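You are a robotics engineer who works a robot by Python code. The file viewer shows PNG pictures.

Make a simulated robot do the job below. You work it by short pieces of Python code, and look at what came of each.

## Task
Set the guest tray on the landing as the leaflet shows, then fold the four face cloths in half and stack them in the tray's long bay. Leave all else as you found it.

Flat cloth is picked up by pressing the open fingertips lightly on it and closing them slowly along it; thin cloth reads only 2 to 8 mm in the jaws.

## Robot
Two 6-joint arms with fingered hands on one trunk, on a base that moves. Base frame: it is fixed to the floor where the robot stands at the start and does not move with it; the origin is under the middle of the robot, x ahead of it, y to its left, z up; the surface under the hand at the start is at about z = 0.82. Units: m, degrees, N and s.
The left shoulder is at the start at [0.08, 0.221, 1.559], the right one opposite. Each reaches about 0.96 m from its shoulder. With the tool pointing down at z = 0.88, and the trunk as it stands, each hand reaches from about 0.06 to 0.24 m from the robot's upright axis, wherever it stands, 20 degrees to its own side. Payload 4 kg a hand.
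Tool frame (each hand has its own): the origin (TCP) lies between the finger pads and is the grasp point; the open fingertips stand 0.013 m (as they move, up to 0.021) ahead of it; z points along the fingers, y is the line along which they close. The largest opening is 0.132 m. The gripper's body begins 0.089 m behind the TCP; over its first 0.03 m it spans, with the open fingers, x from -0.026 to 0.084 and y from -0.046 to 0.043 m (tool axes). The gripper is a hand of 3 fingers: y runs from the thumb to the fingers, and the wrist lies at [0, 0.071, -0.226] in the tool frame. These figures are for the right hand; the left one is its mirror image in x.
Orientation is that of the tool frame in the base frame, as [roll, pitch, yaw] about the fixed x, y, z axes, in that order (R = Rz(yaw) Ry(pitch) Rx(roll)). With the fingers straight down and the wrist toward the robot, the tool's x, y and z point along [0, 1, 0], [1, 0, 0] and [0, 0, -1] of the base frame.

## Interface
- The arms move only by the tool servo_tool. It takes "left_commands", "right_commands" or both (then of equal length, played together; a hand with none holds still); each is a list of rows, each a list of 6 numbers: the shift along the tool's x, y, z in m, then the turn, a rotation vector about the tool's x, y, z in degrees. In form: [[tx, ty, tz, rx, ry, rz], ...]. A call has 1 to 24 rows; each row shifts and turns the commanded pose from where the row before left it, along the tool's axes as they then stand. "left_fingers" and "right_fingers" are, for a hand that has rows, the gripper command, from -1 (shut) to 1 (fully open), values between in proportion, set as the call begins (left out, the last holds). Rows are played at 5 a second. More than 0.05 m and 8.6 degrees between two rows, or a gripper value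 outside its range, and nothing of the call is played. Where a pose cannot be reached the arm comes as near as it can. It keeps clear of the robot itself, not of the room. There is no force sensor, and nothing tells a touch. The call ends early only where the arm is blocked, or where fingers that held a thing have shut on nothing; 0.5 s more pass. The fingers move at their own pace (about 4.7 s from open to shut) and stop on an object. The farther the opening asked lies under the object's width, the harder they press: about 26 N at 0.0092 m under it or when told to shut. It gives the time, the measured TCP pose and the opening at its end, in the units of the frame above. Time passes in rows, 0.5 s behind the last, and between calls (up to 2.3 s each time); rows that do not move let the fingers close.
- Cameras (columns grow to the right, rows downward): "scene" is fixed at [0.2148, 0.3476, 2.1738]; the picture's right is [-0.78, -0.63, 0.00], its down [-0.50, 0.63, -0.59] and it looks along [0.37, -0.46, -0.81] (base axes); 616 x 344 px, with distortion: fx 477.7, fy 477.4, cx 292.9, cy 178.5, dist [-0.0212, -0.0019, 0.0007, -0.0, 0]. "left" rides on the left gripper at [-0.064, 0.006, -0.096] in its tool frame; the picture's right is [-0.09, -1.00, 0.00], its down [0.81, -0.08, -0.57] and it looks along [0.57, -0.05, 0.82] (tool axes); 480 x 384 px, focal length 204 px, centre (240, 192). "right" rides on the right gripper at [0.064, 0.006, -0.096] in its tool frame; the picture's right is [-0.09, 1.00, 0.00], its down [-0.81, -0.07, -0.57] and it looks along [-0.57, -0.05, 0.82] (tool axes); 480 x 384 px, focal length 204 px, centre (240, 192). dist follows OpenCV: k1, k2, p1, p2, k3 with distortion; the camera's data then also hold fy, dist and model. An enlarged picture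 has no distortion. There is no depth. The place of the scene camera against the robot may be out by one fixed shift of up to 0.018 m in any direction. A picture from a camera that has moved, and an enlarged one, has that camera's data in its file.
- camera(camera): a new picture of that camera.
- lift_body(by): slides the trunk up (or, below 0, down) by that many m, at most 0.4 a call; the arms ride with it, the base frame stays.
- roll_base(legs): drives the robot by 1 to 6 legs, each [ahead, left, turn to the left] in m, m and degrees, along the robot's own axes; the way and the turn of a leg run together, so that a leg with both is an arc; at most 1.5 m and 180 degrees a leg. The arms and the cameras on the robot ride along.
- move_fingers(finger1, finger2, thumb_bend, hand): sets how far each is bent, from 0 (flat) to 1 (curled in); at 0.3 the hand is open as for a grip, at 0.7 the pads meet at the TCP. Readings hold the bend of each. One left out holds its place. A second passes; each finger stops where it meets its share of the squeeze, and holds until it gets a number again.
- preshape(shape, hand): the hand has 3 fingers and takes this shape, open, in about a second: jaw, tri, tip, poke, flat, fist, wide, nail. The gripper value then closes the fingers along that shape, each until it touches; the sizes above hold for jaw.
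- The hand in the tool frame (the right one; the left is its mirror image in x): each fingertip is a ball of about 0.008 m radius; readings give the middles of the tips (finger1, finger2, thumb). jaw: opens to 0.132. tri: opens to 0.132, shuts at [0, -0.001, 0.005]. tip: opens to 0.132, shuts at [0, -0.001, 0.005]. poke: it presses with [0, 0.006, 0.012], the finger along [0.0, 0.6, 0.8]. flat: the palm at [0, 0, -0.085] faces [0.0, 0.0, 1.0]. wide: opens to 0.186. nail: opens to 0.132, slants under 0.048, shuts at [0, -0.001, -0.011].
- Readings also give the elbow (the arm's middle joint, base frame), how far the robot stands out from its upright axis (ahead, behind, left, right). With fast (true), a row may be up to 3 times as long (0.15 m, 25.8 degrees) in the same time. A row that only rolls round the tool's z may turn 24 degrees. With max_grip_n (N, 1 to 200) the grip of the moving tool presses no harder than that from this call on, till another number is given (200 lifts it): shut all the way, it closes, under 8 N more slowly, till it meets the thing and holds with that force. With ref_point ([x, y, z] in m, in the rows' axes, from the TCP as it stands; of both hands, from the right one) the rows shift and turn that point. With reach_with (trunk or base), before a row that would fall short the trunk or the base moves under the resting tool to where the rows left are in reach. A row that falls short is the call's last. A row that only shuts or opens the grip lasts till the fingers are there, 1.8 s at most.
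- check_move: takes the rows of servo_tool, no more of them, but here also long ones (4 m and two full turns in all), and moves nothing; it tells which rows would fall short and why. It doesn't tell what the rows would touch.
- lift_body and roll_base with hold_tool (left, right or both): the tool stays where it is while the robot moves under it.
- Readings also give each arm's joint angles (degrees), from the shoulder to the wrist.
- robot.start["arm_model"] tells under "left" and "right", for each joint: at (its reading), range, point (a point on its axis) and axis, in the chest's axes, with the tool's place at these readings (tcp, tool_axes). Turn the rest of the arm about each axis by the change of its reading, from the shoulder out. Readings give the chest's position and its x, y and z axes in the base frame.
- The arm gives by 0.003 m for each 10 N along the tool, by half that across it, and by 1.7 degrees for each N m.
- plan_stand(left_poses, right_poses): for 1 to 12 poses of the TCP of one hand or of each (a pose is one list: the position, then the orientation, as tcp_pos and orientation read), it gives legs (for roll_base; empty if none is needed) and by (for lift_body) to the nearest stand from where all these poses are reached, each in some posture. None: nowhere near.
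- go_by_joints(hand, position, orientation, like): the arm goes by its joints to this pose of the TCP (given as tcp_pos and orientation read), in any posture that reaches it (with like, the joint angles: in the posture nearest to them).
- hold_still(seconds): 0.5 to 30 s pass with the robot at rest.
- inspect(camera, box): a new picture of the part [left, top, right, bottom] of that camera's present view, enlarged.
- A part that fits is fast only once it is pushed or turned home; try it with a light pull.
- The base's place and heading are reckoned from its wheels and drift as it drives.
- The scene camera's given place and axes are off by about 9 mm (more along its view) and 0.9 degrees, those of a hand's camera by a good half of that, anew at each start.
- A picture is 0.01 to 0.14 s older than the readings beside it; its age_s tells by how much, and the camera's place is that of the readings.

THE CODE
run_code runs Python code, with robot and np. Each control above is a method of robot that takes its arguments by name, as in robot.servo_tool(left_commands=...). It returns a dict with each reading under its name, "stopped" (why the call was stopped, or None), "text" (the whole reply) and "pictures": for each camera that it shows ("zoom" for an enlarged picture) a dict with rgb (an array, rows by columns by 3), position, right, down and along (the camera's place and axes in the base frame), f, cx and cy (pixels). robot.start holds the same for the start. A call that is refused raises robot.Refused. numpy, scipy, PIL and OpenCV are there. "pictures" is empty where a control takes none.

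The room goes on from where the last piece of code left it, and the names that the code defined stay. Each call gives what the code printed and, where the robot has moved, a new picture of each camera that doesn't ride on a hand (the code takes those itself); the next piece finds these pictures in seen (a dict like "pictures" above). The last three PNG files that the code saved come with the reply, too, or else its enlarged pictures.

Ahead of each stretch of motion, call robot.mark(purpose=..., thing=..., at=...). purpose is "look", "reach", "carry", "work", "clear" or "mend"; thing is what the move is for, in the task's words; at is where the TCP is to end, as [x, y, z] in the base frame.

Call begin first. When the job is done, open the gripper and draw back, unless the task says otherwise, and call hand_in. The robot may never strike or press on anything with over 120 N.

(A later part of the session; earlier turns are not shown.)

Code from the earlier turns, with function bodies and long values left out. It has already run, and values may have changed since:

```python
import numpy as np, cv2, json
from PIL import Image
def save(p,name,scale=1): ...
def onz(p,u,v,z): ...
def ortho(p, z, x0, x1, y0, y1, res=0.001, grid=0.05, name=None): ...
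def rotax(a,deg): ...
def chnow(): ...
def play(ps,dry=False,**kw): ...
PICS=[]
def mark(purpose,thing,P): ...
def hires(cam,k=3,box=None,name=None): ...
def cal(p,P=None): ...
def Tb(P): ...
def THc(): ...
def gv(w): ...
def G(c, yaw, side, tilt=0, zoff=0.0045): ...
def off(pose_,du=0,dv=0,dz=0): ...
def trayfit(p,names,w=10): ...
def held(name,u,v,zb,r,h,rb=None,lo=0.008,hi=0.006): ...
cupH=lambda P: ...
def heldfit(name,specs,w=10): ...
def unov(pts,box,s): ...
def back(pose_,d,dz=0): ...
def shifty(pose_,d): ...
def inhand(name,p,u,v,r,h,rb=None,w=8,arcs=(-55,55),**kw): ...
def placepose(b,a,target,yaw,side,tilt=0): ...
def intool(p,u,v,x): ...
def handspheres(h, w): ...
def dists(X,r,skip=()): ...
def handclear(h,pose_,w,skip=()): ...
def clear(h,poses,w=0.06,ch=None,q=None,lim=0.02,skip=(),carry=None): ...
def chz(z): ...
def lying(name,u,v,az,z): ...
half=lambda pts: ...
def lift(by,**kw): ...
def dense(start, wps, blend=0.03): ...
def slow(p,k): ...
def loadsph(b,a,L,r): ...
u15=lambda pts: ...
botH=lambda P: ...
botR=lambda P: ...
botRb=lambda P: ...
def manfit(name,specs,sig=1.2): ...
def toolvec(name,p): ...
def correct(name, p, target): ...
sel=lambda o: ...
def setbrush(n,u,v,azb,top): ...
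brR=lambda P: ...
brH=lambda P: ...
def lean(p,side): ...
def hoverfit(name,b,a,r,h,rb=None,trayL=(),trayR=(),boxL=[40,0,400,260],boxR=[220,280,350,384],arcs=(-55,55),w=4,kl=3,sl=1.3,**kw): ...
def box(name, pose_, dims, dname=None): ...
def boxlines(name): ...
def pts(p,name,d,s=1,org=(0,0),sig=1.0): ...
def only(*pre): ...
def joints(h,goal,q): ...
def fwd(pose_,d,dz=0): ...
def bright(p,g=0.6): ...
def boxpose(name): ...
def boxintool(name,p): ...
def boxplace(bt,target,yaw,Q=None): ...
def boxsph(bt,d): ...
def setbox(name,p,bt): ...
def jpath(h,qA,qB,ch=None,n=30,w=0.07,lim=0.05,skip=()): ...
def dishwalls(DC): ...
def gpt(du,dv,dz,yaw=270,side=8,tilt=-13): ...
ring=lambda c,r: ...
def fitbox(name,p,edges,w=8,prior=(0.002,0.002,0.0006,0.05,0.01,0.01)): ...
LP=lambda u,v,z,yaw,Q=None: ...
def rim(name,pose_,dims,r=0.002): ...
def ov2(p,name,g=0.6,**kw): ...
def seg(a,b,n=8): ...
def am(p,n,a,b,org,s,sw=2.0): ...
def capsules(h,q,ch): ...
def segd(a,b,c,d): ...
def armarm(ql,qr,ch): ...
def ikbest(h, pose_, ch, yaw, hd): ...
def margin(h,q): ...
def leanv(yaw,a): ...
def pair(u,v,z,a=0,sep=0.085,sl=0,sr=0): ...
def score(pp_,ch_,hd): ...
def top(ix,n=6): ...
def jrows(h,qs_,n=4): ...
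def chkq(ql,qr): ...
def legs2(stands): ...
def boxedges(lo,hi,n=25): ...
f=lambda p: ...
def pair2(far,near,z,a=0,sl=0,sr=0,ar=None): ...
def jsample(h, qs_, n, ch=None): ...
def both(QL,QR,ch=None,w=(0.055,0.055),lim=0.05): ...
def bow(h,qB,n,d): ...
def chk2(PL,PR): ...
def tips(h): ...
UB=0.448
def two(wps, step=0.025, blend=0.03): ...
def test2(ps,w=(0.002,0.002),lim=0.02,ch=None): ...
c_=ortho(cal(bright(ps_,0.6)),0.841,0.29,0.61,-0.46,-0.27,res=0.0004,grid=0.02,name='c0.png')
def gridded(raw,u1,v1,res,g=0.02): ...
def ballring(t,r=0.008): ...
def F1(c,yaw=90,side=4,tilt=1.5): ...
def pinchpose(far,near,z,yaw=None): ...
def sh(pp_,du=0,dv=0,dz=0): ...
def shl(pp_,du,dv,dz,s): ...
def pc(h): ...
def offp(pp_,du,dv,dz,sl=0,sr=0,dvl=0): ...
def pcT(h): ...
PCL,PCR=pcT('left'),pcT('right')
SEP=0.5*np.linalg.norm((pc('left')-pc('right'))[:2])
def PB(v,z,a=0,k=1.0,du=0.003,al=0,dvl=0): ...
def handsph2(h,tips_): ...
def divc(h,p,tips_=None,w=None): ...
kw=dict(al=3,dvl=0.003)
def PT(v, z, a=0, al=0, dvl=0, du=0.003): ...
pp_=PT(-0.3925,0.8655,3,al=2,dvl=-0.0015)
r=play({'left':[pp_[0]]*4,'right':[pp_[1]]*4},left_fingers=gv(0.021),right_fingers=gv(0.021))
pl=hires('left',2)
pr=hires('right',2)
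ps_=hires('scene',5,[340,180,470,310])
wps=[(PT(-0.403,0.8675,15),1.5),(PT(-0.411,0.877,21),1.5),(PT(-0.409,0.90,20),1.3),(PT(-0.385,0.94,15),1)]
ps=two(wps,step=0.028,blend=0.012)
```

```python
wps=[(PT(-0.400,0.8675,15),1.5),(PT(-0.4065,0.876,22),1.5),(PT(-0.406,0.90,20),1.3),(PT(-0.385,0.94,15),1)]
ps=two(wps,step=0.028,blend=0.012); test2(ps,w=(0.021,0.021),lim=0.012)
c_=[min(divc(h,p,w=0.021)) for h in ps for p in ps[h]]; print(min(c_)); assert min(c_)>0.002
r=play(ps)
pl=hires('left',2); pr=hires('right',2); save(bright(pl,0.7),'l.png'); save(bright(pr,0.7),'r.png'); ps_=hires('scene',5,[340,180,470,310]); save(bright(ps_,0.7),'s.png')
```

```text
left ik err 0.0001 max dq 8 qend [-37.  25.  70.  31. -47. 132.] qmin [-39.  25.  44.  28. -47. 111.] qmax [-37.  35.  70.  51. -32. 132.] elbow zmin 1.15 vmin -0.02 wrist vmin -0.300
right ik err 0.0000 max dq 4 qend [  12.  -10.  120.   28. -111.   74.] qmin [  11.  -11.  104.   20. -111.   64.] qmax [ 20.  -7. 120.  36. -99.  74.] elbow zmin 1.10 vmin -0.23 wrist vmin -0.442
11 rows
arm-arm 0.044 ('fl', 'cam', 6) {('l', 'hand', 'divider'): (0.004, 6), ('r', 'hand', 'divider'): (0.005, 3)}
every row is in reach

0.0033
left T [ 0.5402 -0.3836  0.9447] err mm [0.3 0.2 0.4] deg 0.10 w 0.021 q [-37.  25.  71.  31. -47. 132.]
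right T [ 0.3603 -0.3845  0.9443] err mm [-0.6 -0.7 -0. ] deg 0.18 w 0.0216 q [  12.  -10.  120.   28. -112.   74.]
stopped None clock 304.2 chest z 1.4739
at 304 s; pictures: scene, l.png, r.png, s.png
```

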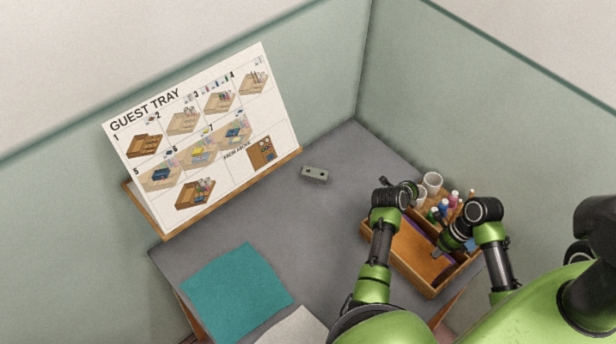

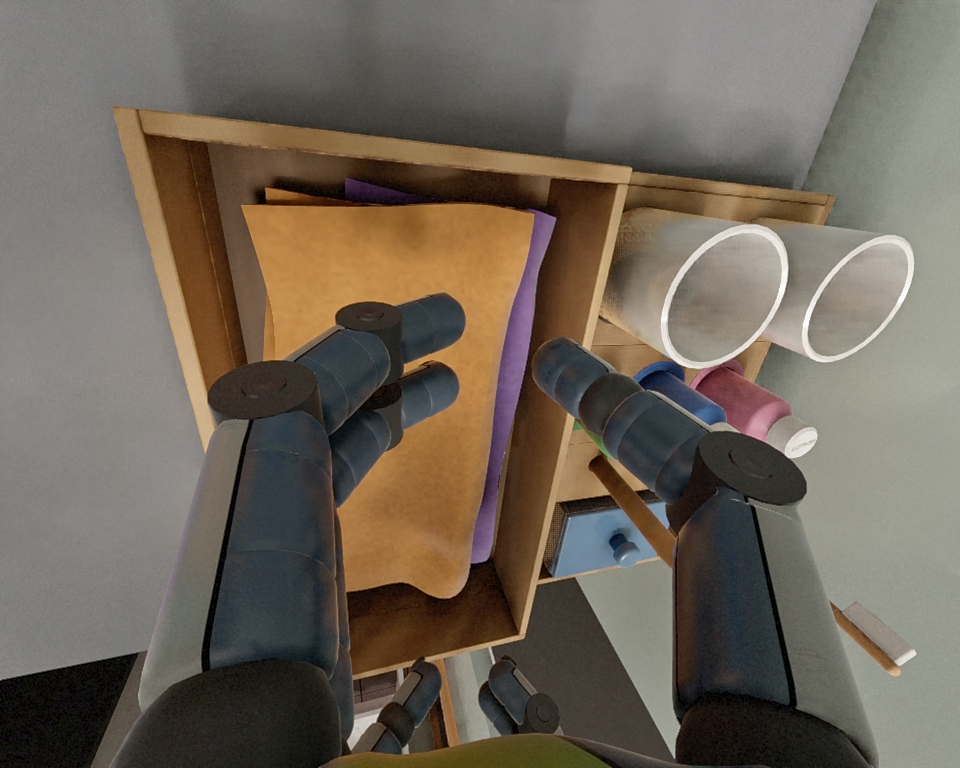

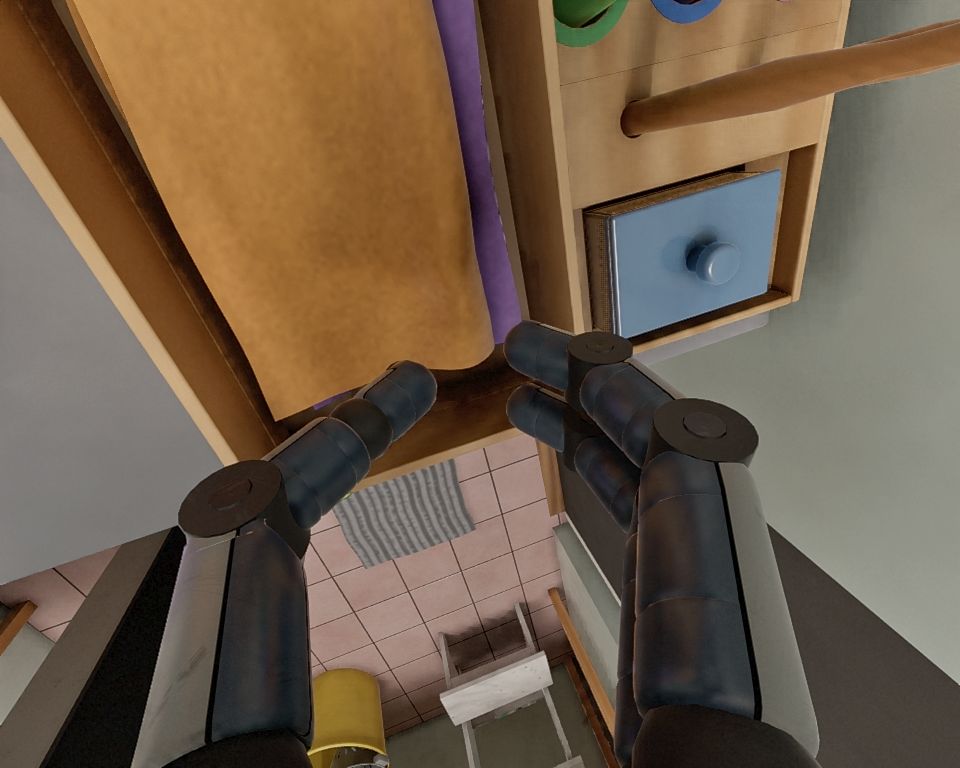

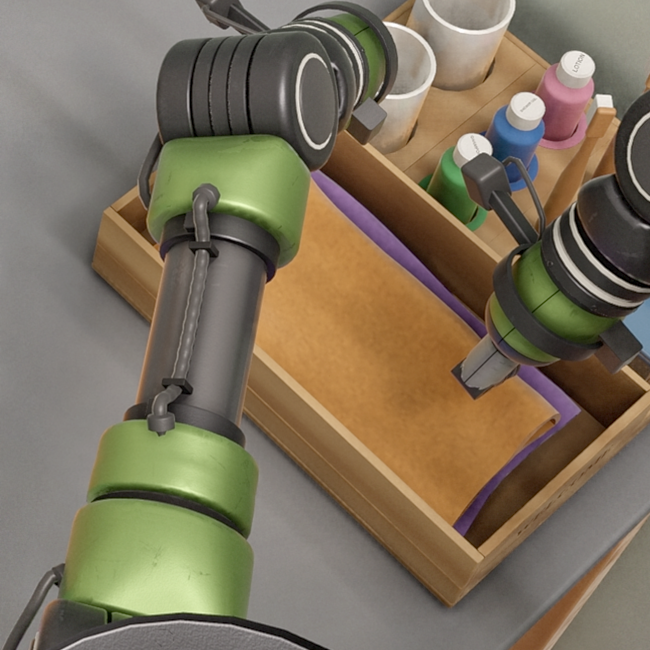

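```python
def findpic(cam,clock,w): return [p for p in PICS if p['cam']==cam and abs(p['clock']-clock)<0.25 and p['rgb'].shape[1]==w][0]
ims=[gridded(ortho(cal(bright(findpic(c,t,960),0.7)),0.8256,0.26,0.57,-0.02,0.29,res=0.0005,grid=0),0.57,0.29,0.0005,0.02) for c,t in(('left',246.5),('right',291.4))]
Image.fromarray(np.hstack(ims)).save('a.png')
ps_=hires('scene',5,[160,220,350,344]); Image.fromarray(gridded(ortho(cal(ps_),0.8256,0.50,0.84,-0.02,0.29,res=0.0004,grid=0),0.84,0.29,0.0004,0.02)).save('b.png')
a=gridded(ortho(cal(bright(pl,0.6)),0.850,0.29,0.61,-0.46,-0.27,res=0.0004,grid=0),0.61,-0.27,0.0004); b_=gridded(ortho(cal(bright(pr,0.6)),0.850,0.29,0.61,-0.46,-0.27,res=0.0004,grid=0),0.61,-0.27,0.0004); Image.fromarray(np.hstack([a,b_])).save('c.png')
```

```text
at 304 s; pictures: a.png, b.png, c.png
```

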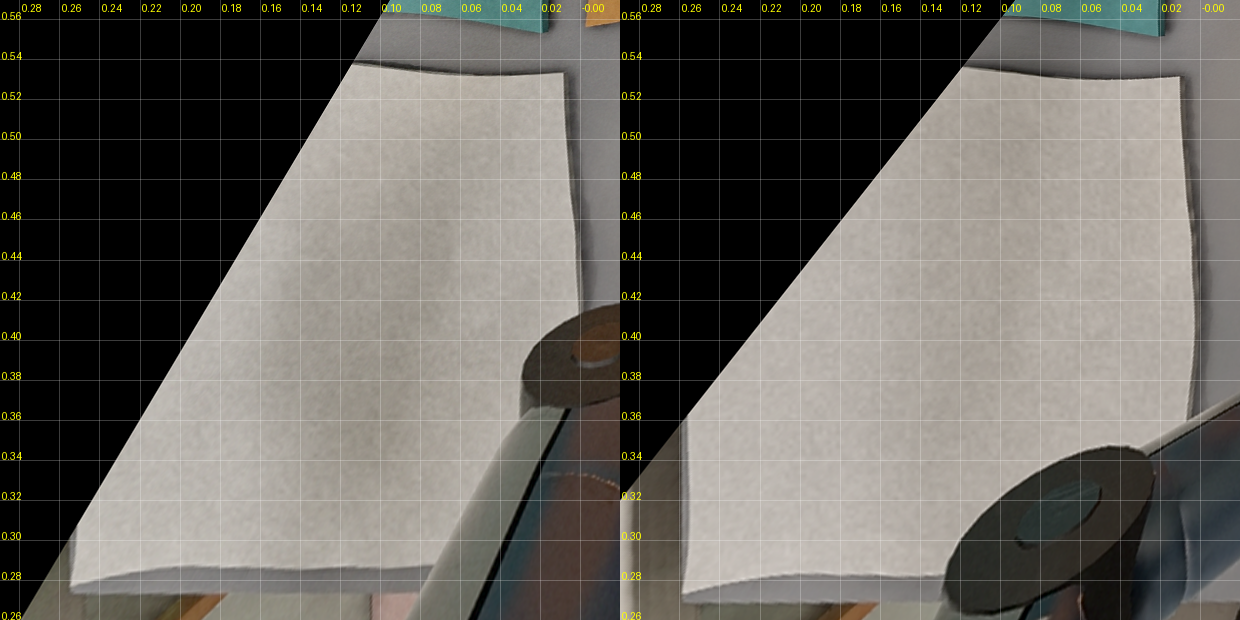

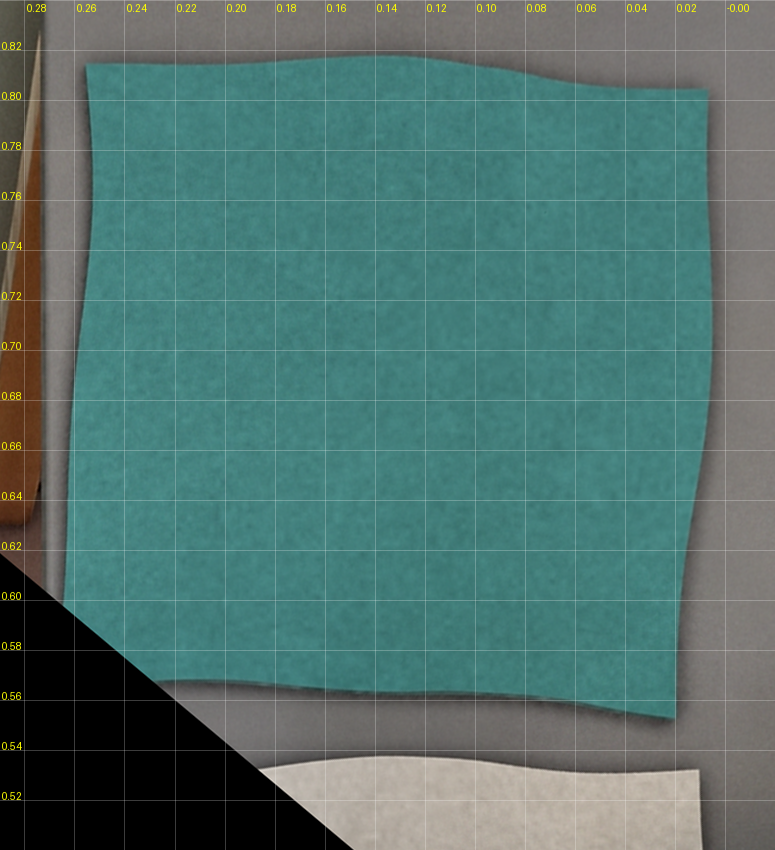

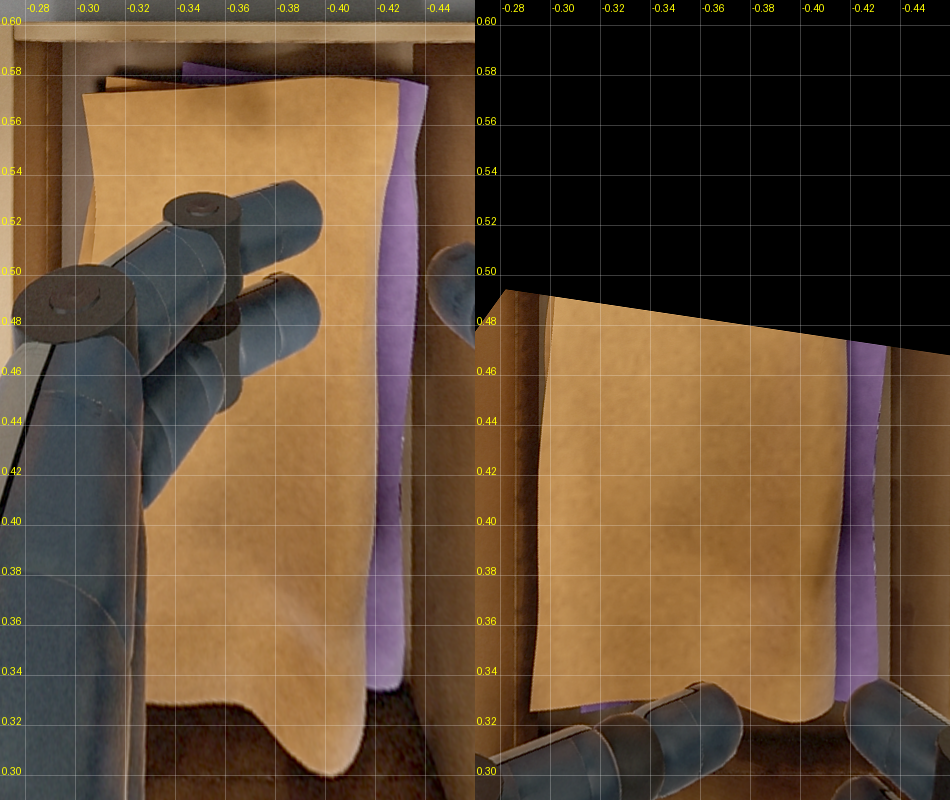

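```python
far,near=(0.498,0.144),(0.320,0.138); gW=pinchpose(far,near,0.8322,0.0)
def spread(pp_,a,sl=0,sr=0): return (pp_[0][0],pp_[0][1]@rotax([1,0,0],a)@rotax([0,1,0],sl)),(pp_[1][0],pp_[1][1]@rotax([1,0,0],a)@rotax([0,1,0],sr))
A1=(G((0.53,-0.24,0.94),90,-3,6),G((0.35,-0.24,0.94),265,4,-6))
A2=spread(sh(gW,0.01,-0.16,0.075),2)
hW=spread(sh(gW,0,0,0.032),3)
psA=two([(A1,1),(A2,1),(hW,1.15)],step=0.042,blend=0.05); test2(psA,w=(0.05,0.05),lim=0.03)
print(score(gW,chnow(),-18))
```

```text
left ik err 0.0000 max dq 7 qend [ 26. -13. 108.  42. -98.  88.] qmin [-36. -13.  73.  30. -98.  88.] qmax [ 26.  23. 111.  42. -50. 134.] elbow zmin 1.10 vmin 0.04 wrist vmin -0.243
right ik err 0.0000 max dq 7 qend [-67.   1.  94.  29. -64. 133.] qmin [ -67.  -17.   94.   29. -111.   76.] qmax [ 10.   1. 124.  36. -64. 133.] elbow zmin 1.10 vmin -0.25 wrist vmin -0.376
15 rows
arm-arm 0.024 ('fore', 'fl', 14) {}
every row is in reach

(np.float64(0.012965660848222565), array([ 23.57800167, -12.89165936, 103.07314044,  39.05215978,
       -93.2994965 ,  86.29526717]), array([-68.42611476,   2.90250614,  87.11010046,  27.47777288,
       -61.41484122, 132.68662735]))
at 304 s; pictures: scene
```

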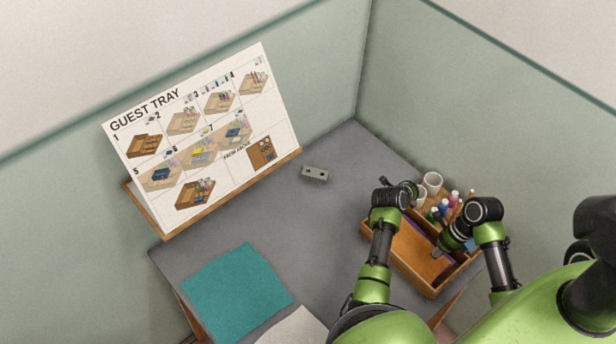

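```python
mark('reach','white face cloth',gW[0][0])
r=play(psA,left_fingers=gv(0.050),right_fingers=gv(0.050))
pl=hires('left',2); pr=hires('right',2); save(bright(pl,0.9),'l.png'); save(bright(pr,0.9),'r.png'); ps_=hires('scene',6,[350,170,510,310]); save(bright(ps_,0.7),'s.png')
```

```text
left T [0.4985 0.1438 0.8679] err mm [ 0.5 -0.2 -0.8] deg 0.22 w 0.0495 q [ 26. -13. 108.  42. -98.  88.]
right T [0.3191 0.1374 0.8687] err mm [-0.9 -0.7  0. ] deg 0.22 w 0.0495 q [-68.   1.  94.  29. -64. 133.]
stopped None clock 308.7 chest z 1.4739
at 309 s; pictures: scene, l.png, r.png, s.png
```

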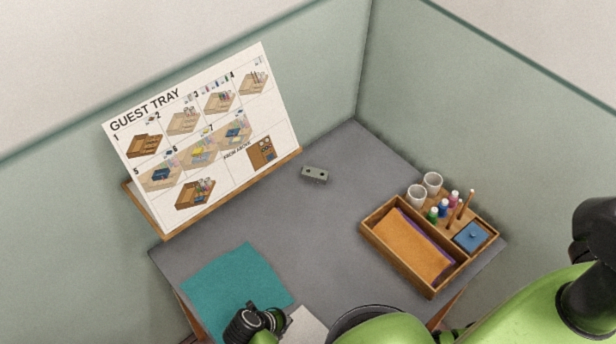

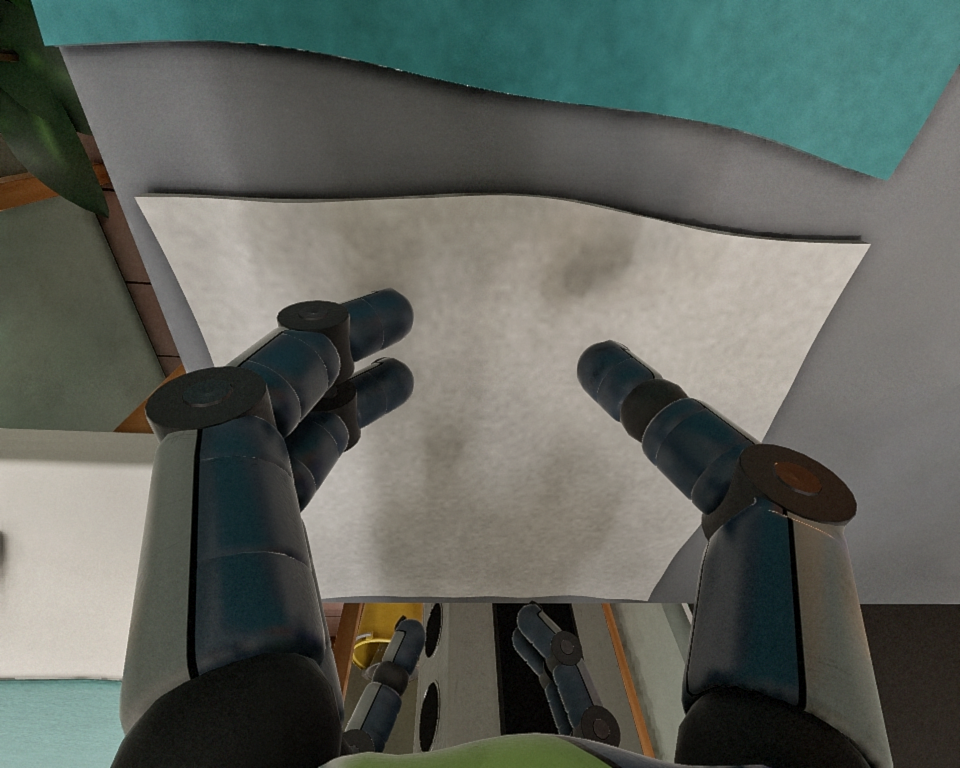

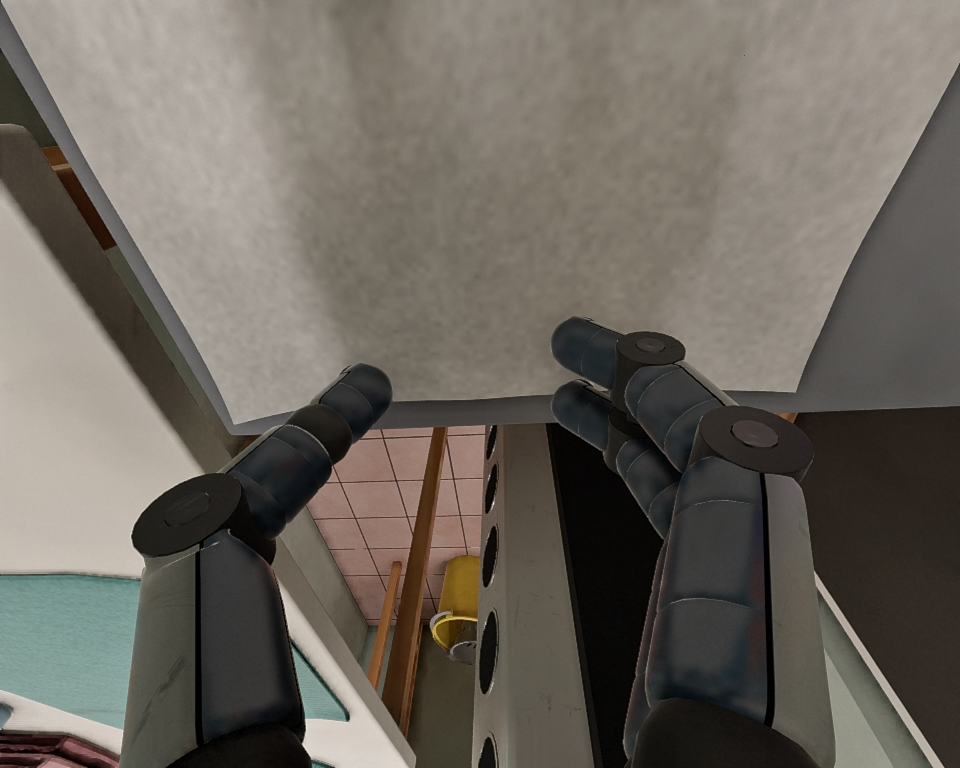

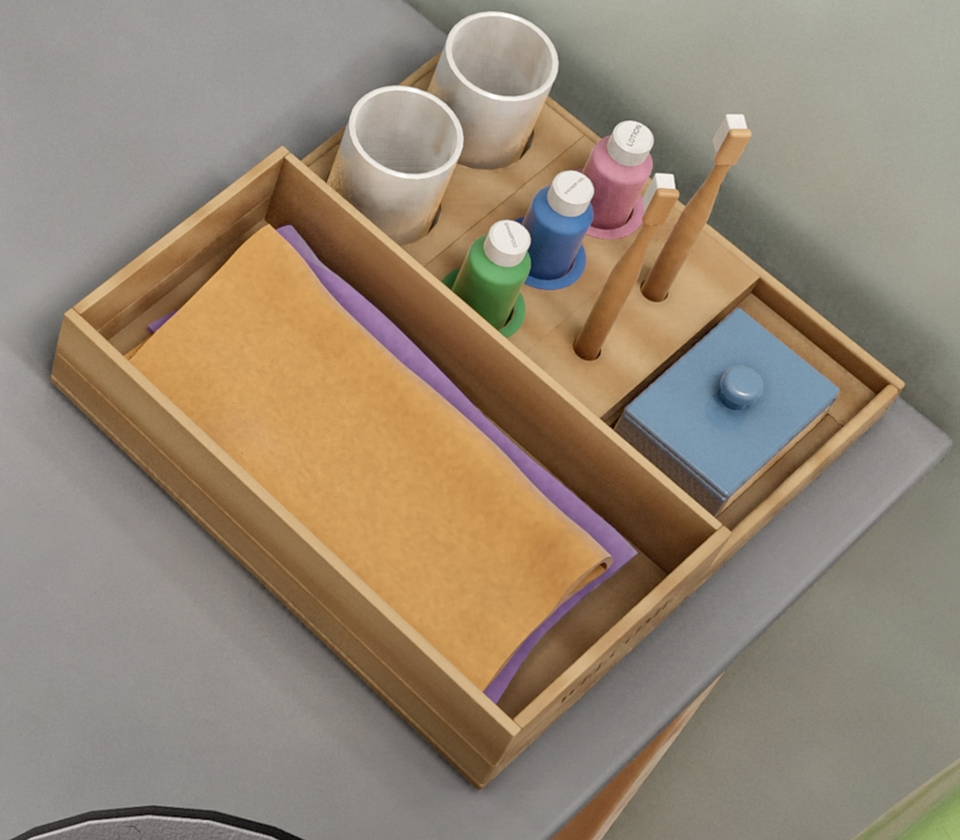

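```python
cl,cr=cal(pl),cal(pr)
FL,FR=onz(cl,135,197,0.8256),onz(cl,871,244,0.8256); NL,NR=onz(cr,234,424,0.8256),onz(cr,795,392,0.8256); print(FL.round(4),FR.round(4),NL.round(4),NR.round(4)); print('teal',onz(cl,46,46,0.8256).round(4),onz(cl,887,179,0.8256).round(4))
def pinchpts(FL,FR,NL,NR,of=0.011,on=0.004):
    f,n=0.5*(FL+FR)[:2],0.5*(NL+NR)[:2]; d=(f-n)/np.linalg.norm(f-n); nn=np.array([-d[1],d[0]]); m=0.5*(f+n)+0.005*d
    return m+0.089*d+of*nn,m-0.089*d+on*nn,np.degrees(np.arctan2(d[1],d[0]))
far,near,yw=pinchpts(FL,FR,NL,NR); print(far,near,yw)
gW=pinchpose(far,near,0.8322,yw)
ps=two([(spread(sh(gW,0,0,0.009),0.5),1),(gW,3)],step=0.018); test2(ps,w=(0.05,0.05),lim=0.0)
r=play(ps); print(tips('left').round(4),tips('right').round(4))
pl=hires('left',2); pr=hires('right',2); save(bright(pl,0.9),'l.png'); save(bright(pr,0.9),'r.png')
```

```text
[0.5285 0.2581 0.8256] [0.534  0.0092 0.8256] [0.2739 0.2577 0.8256] [0.2784 0.0065 0.8256]
teal [0.5642 0.2666 0.8256] [0.5545 0.0179 0.8256]
[0.49763783 0.14442929] [0.31968281 0.13636635] 0.3421890248300865
left ik err 0.0001 max dq 3 qend [ 23. -13. 103.  39. -93.  87.] qmin [ 23. -13. 103.  39. -95.  87.] qmax [ 24. -13. 106.  40. -93.  88.] elbow zmin 1.10 vmin 0.18 wrist vmin 0.212
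right ik err 0.0001 max dq 4 qend [-68.   3.  88.  28. -62. 132.] qmin [-68.   2.  88.  28. -63. 132.] qmax [-68.   3.  91.  28. -62. 132.] elbow zmin 1.10 vmin -0.19 wrist vmin 0.066
3 rows
arm-arm 0.016 ('fore', 'drum', 2) {('l', 'hand', 'table'): (-0.001, 2), ('r', 'hand', 'table'): (-0.001, 2)}
every row is in reach

left T [0.4981 0.1438 0.8374] err mm [ 0.5 -0.6  0.7] deg 0.36 w 0.0498 q [ 24. -13. 104.  39. -93.  86.]
right T [0.319  0.1358 0.8378] err mm [-0.7 -0.6  1.1] deg 0.34 w 0.0495 q [-68.   2.  88.  28. -62. 132.]
stopped None clock 309.9 chest z 1.474
[[0.5105 0.177  0.8315]
 [0.4863 0.1775 0.8333]
 [0.4978 0.1099 0.8338]] [[0.331  0.1028 0.8338]
 [0.3075 0.1027 0.834 ]
 [0.3186 0.1702 0.8333]]
at 310 s; pictures: scene, l.png, r.png
```

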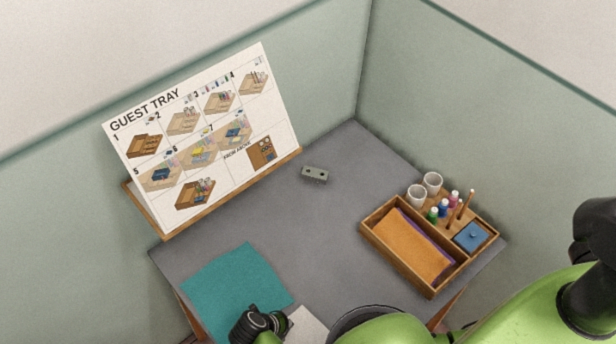

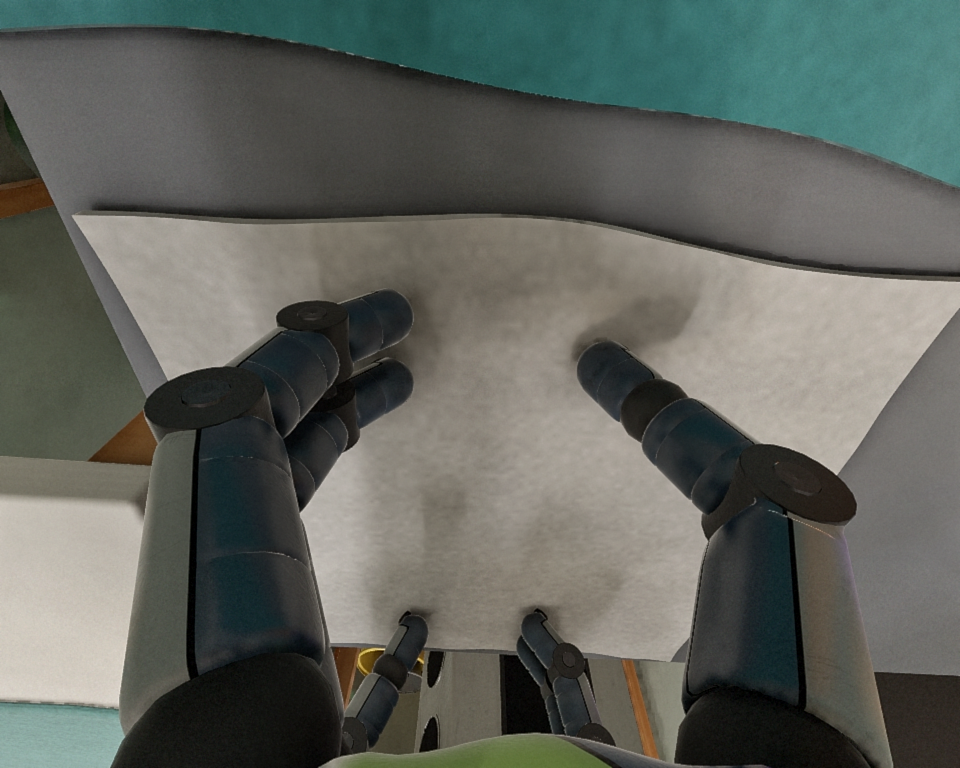

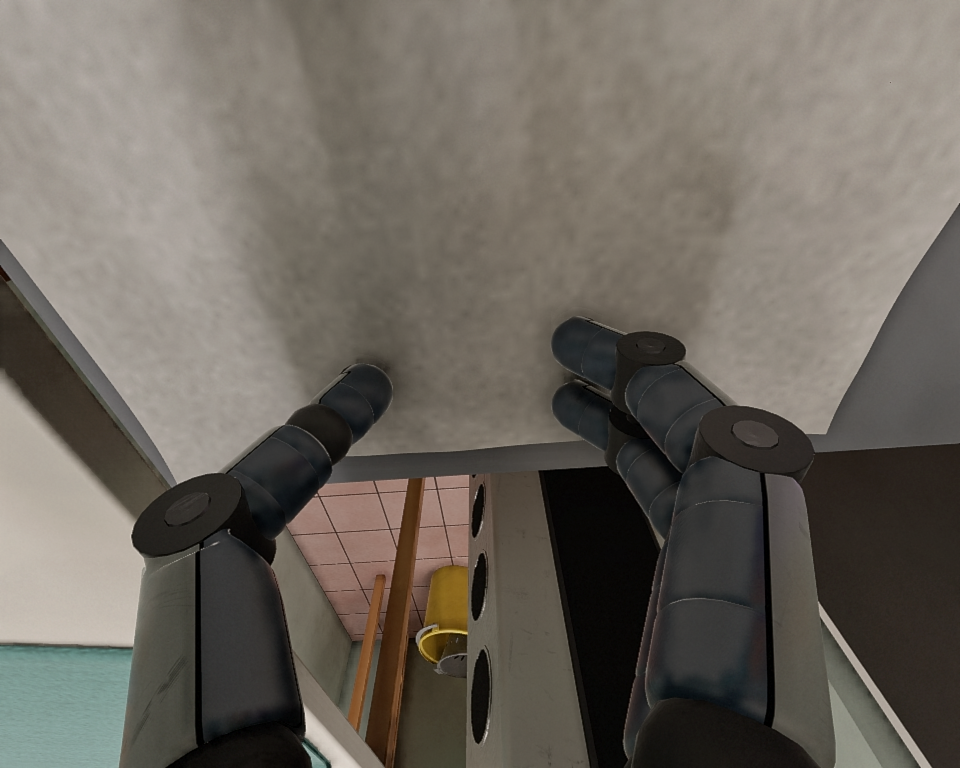

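```python
mark('work','white face cloth',gW[0][0])
r=play({'left':[gW[0]]*9,'right':[gW[1]]*9},left_fingers=-1,right_fingers=-1,max_grip_n=7.5)
print(r['left_fingertips'],r['right_fingertips'])
pl=hires('left',2); pr=hires('right',2); save(bright(pl,0.9),'l.png'); save(bright(pr,0.9),'r.png')
```

```text
left T [0.498  0.1445 0.8379] err mm [0.3 0.1 1.2] deg 0.35 w 0.0027 q [ 24. -13. 104.  39. -93.  86.]
right T [0.3191 0.1356 0.8385] err mm [-0.6 -0.8  1.8] deg 0.34 w 0.0 q [-68.   2.  88.  28. -62. 132.]
stopped None clock 314.3 chest z 1.4739
[[-0.0126, 0.0134, 0.0045], [0.0129, 0.0152, 0.0058], [0.0, -0.0062, 0.0045]] [[0.0124, 0.0085, 0.0061], [-0.0123, 0.0082, 0.0061], [0.0005, -0.008, 0.0047]]
at 314 s; pictures: scene, l.png, r.png
```

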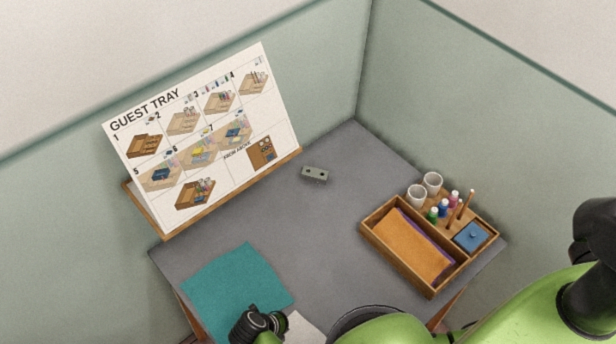

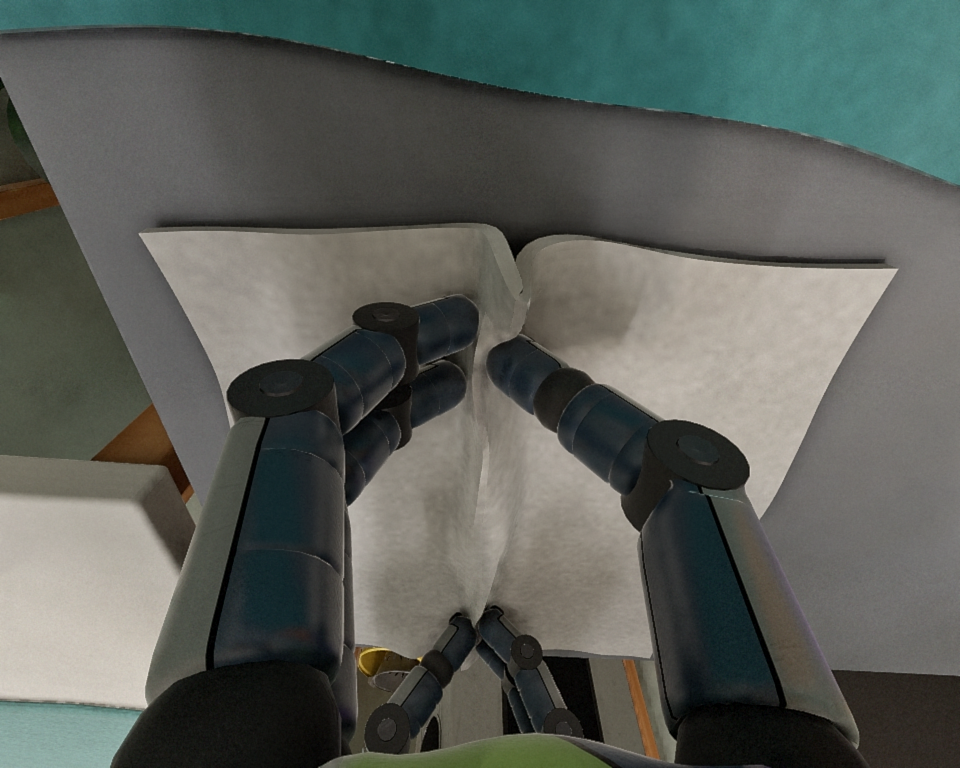

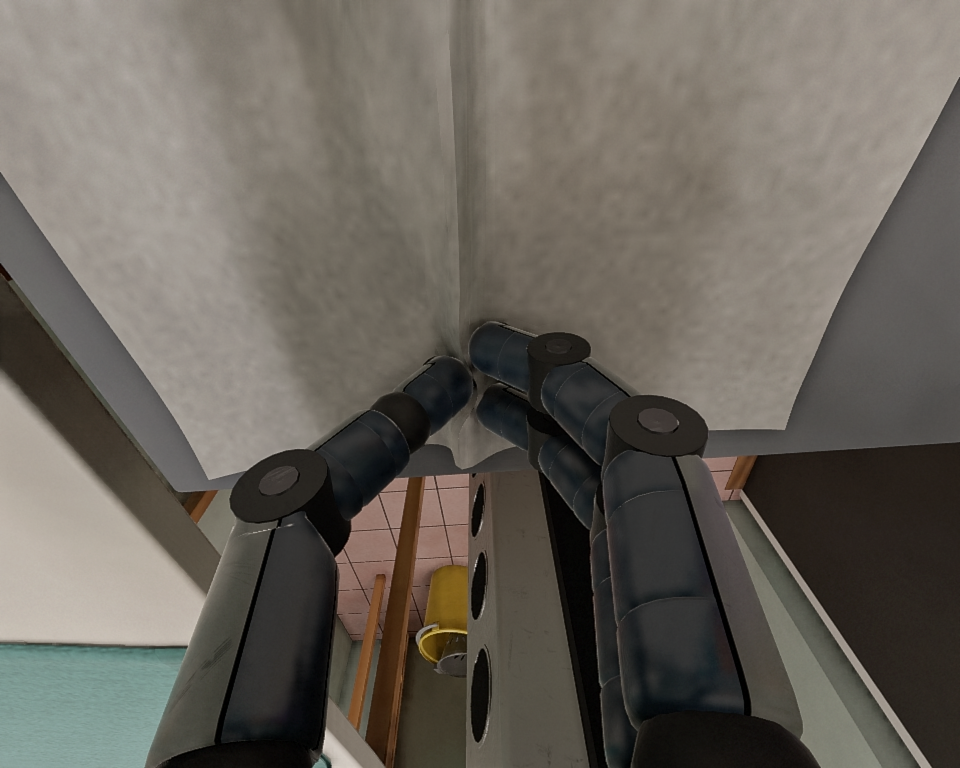

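```python
import time
import dis
def show(pp_):
    for p in pp_:
        R=p[1]
        zT=Tb(p[0]+R[:,2])-Tb(p[0])
        yT=Tb(p[0]+R[:,1])-Tb(p[0])
        print('   ',np.round(Tb(p[0]),4),'z',np.round(zT,3),'y',np.round(yT,3))
show(gW)
print('spread 8'); show(spread(gW,8))
print('offp'); show(offp(gW,0,-0.01,0.02,0,0))
print('PB'); show(PB(-0.215,0.957,6,0.6))
print(PCL,PCR,SEP,UB)
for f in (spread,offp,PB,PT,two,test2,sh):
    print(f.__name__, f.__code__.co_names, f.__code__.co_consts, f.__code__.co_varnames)
```

```text
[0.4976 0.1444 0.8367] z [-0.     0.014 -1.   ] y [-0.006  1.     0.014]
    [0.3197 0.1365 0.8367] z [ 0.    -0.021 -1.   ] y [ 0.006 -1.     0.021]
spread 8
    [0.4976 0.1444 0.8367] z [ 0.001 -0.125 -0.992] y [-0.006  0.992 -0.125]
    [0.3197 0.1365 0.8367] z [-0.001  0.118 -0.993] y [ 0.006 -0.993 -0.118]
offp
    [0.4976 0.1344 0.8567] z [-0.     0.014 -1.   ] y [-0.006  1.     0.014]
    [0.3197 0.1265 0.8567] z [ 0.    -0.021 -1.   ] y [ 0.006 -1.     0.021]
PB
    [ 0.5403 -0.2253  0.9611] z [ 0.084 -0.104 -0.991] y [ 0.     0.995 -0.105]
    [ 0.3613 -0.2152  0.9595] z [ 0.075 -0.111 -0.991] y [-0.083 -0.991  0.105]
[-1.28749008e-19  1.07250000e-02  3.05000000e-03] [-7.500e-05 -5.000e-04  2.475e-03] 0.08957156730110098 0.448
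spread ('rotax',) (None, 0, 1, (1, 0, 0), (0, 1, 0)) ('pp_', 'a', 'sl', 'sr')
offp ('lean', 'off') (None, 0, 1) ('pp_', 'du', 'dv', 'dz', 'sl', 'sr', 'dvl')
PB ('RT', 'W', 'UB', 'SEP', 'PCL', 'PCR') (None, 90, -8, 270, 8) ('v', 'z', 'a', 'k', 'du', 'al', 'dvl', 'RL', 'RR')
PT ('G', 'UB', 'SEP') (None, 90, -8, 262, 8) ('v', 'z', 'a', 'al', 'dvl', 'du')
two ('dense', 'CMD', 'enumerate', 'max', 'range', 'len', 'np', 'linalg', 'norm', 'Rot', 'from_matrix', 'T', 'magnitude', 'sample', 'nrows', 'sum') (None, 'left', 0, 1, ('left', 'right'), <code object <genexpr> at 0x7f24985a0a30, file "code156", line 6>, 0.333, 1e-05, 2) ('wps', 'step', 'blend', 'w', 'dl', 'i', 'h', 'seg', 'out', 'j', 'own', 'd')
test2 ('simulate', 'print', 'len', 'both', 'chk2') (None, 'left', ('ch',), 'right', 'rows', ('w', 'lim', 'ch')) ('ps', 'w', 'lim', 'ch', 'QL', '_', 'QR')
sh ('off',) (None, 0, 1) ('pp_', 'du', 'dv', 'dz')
at 314 s; pictures: none, as the robot has not moved
```

```python
p1=spread(sh(gW,0,0,0.006),1.0); p2=spread(sh(gW,0,-0.002,0.016),2.5)
ps={'left':[p1[0],p2[0]],'right':[p1[1],p2[1]]}
ps={'left':[gW[0]]+ps['left'],'right':[gW[1]]+ps['right']}
test2(ps)
mark('carry','white face cloth',p2[0][0])
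r=play(ps,left_fingers=-1,right_fingers=-1,max_grip_n=13)
print(r['text'][:900] if isinstance(r,dict) else r)
pl=hires('left',2,name='pl'); pr=hires('right',2,name='pr')
```

```text
left ik err 0.0001 max dq 2 qend [ 25. -13. 105.  42. -96.  87.] qmin [ 23. -13. 103.  39. -96.  87.] qmax [ 25. -13. 105.  42. -93.  87.] elbow zmin 1.10 vmin 0.18 wrist vmin 0.212
right ik err 0.0001 max dq 2 qend [-67.   1.  91.  30. -63. 131.] qmin [-68.   1.  87.  28. -63. 131.] qmax [-67.   3.  91.  30. -62. 132.] elbow zmin 1.10 vmin -0.20 wrist vmin 0.059
3 rows
arm-arm 0.016 ('fore', 'drum', 0) {('l', 'hand', 'table'): (-0.0, 0), ('r', 'hand', 'table'): (-0.0, 0)}
every row is in reach

left T [0.4977 0.1423 0.8526] err mm [ 0.1 -0.1 -0.1] deg 0.33 w 0.0012 q [ 26. -13. 106.  42. -96.  86.]
right T [0.3189 0.1333 0.853 ] err mm [-0.7 -1.2  0.3] deg 0.34 w 0.0 q [-67.   1.  92.  30. -63. 132.]
stopped None clock 315.5 chest z 1.4739
clock: 315.5
left_tcp_pos: [0.5168, 0.0378, 0.8526]
left_orientation: [-178.1, 0.1, 168.4]
left_grip_width: 0.0012
left_shape: jaw
left_bend: [0.67, 0.67, 0.7]
left_fingertips: [[-0.0126, 0.0134, 0.0045], [0.0114, 0.0128, 0.0059], [0.0, -0.0052, 0.0036]]
left_joint angles: [25.5, -13.4, 0.0, 105.7, 41.8, -96.1, 86.4]
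left_elbow: [0.189, 0.143, 1.1]
right_tcp_pos: [0.3399, 0.0652, 0.853]
right_orientation: [-178.8, 0.2, -11.1]
right_grip_width: 0.0
right_shape: jaw
right_bend: [0.7, 0.7, 0.7]
right_fingertips: [[0.0119, 0.0078, 0.0062], [-0.0123, 0.0082, 0.0061], [0.0005, -0.008, 0.0047]]
right_joint angles: [-67.3, 0.9, 0.0, 91.7, 29.7, -62.9, 131.5]
right_elbow: [0.05, -0.216, 1.1]
left joints allow a turn about the tool's z of: [30.0, -50.0]
right joints allow a turn about the tool's z of: [30.0, -80.0]
trunk travel left (down, up): [-0.726, 0.114]
robot x, y, heading: [0.0536, -0.0114
Traceback (most recent call last):
  File "code198", line 9, in <module>
    pl=hires('left',2,name='pl'); pr=hires('right',2,name='pr')
  File "code13", line 21, in hires
    if name: save(out,name)
             ~~~~^^^^^^^^^^
  File "code1", line 8, in save
    im.save(name)
    ~~~~~~~^^^^^^
ValueError: unknown file extension:
at 316 s; pictures: scene, 1976_zoom.png, 1977_zoom.png, 1978_zoom.png
```

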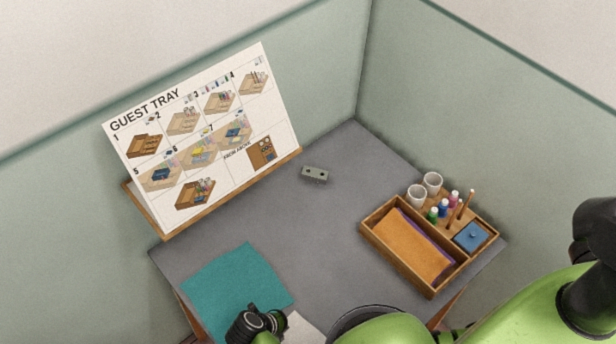

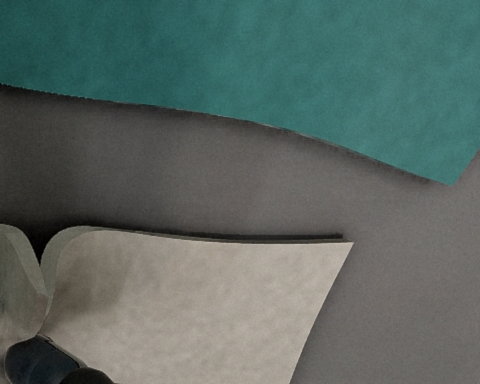

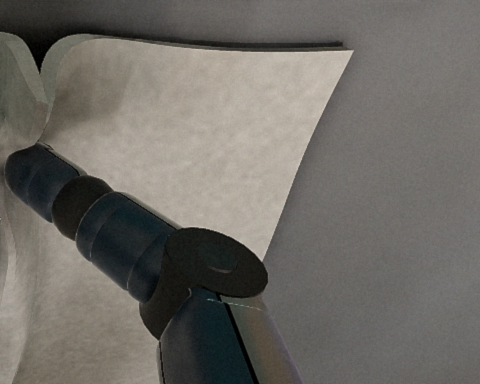

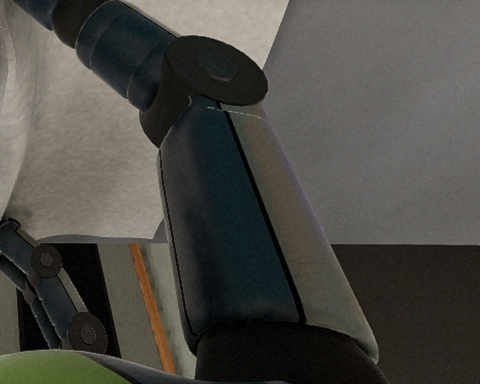

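```python
pl_prev,pr_prev=pl,pr
pl=hires('left',2); pr=hires('right',2)
save(bright(pr_prev),'pr0.png') if False else None
from PIL import Image
def sv(p,name,g=0.7):
    a=(255*(p['rgb']/255.0)**g).astype(np.uint8); Image.fromarray(a).save(name)
sv(pl,'pl.png'); sv(pr_prev,'pr0.png'); sv(pr,'pr.png')
```

```text
at 316 s; pictures: pl.png, pr0.png, pr.png
```

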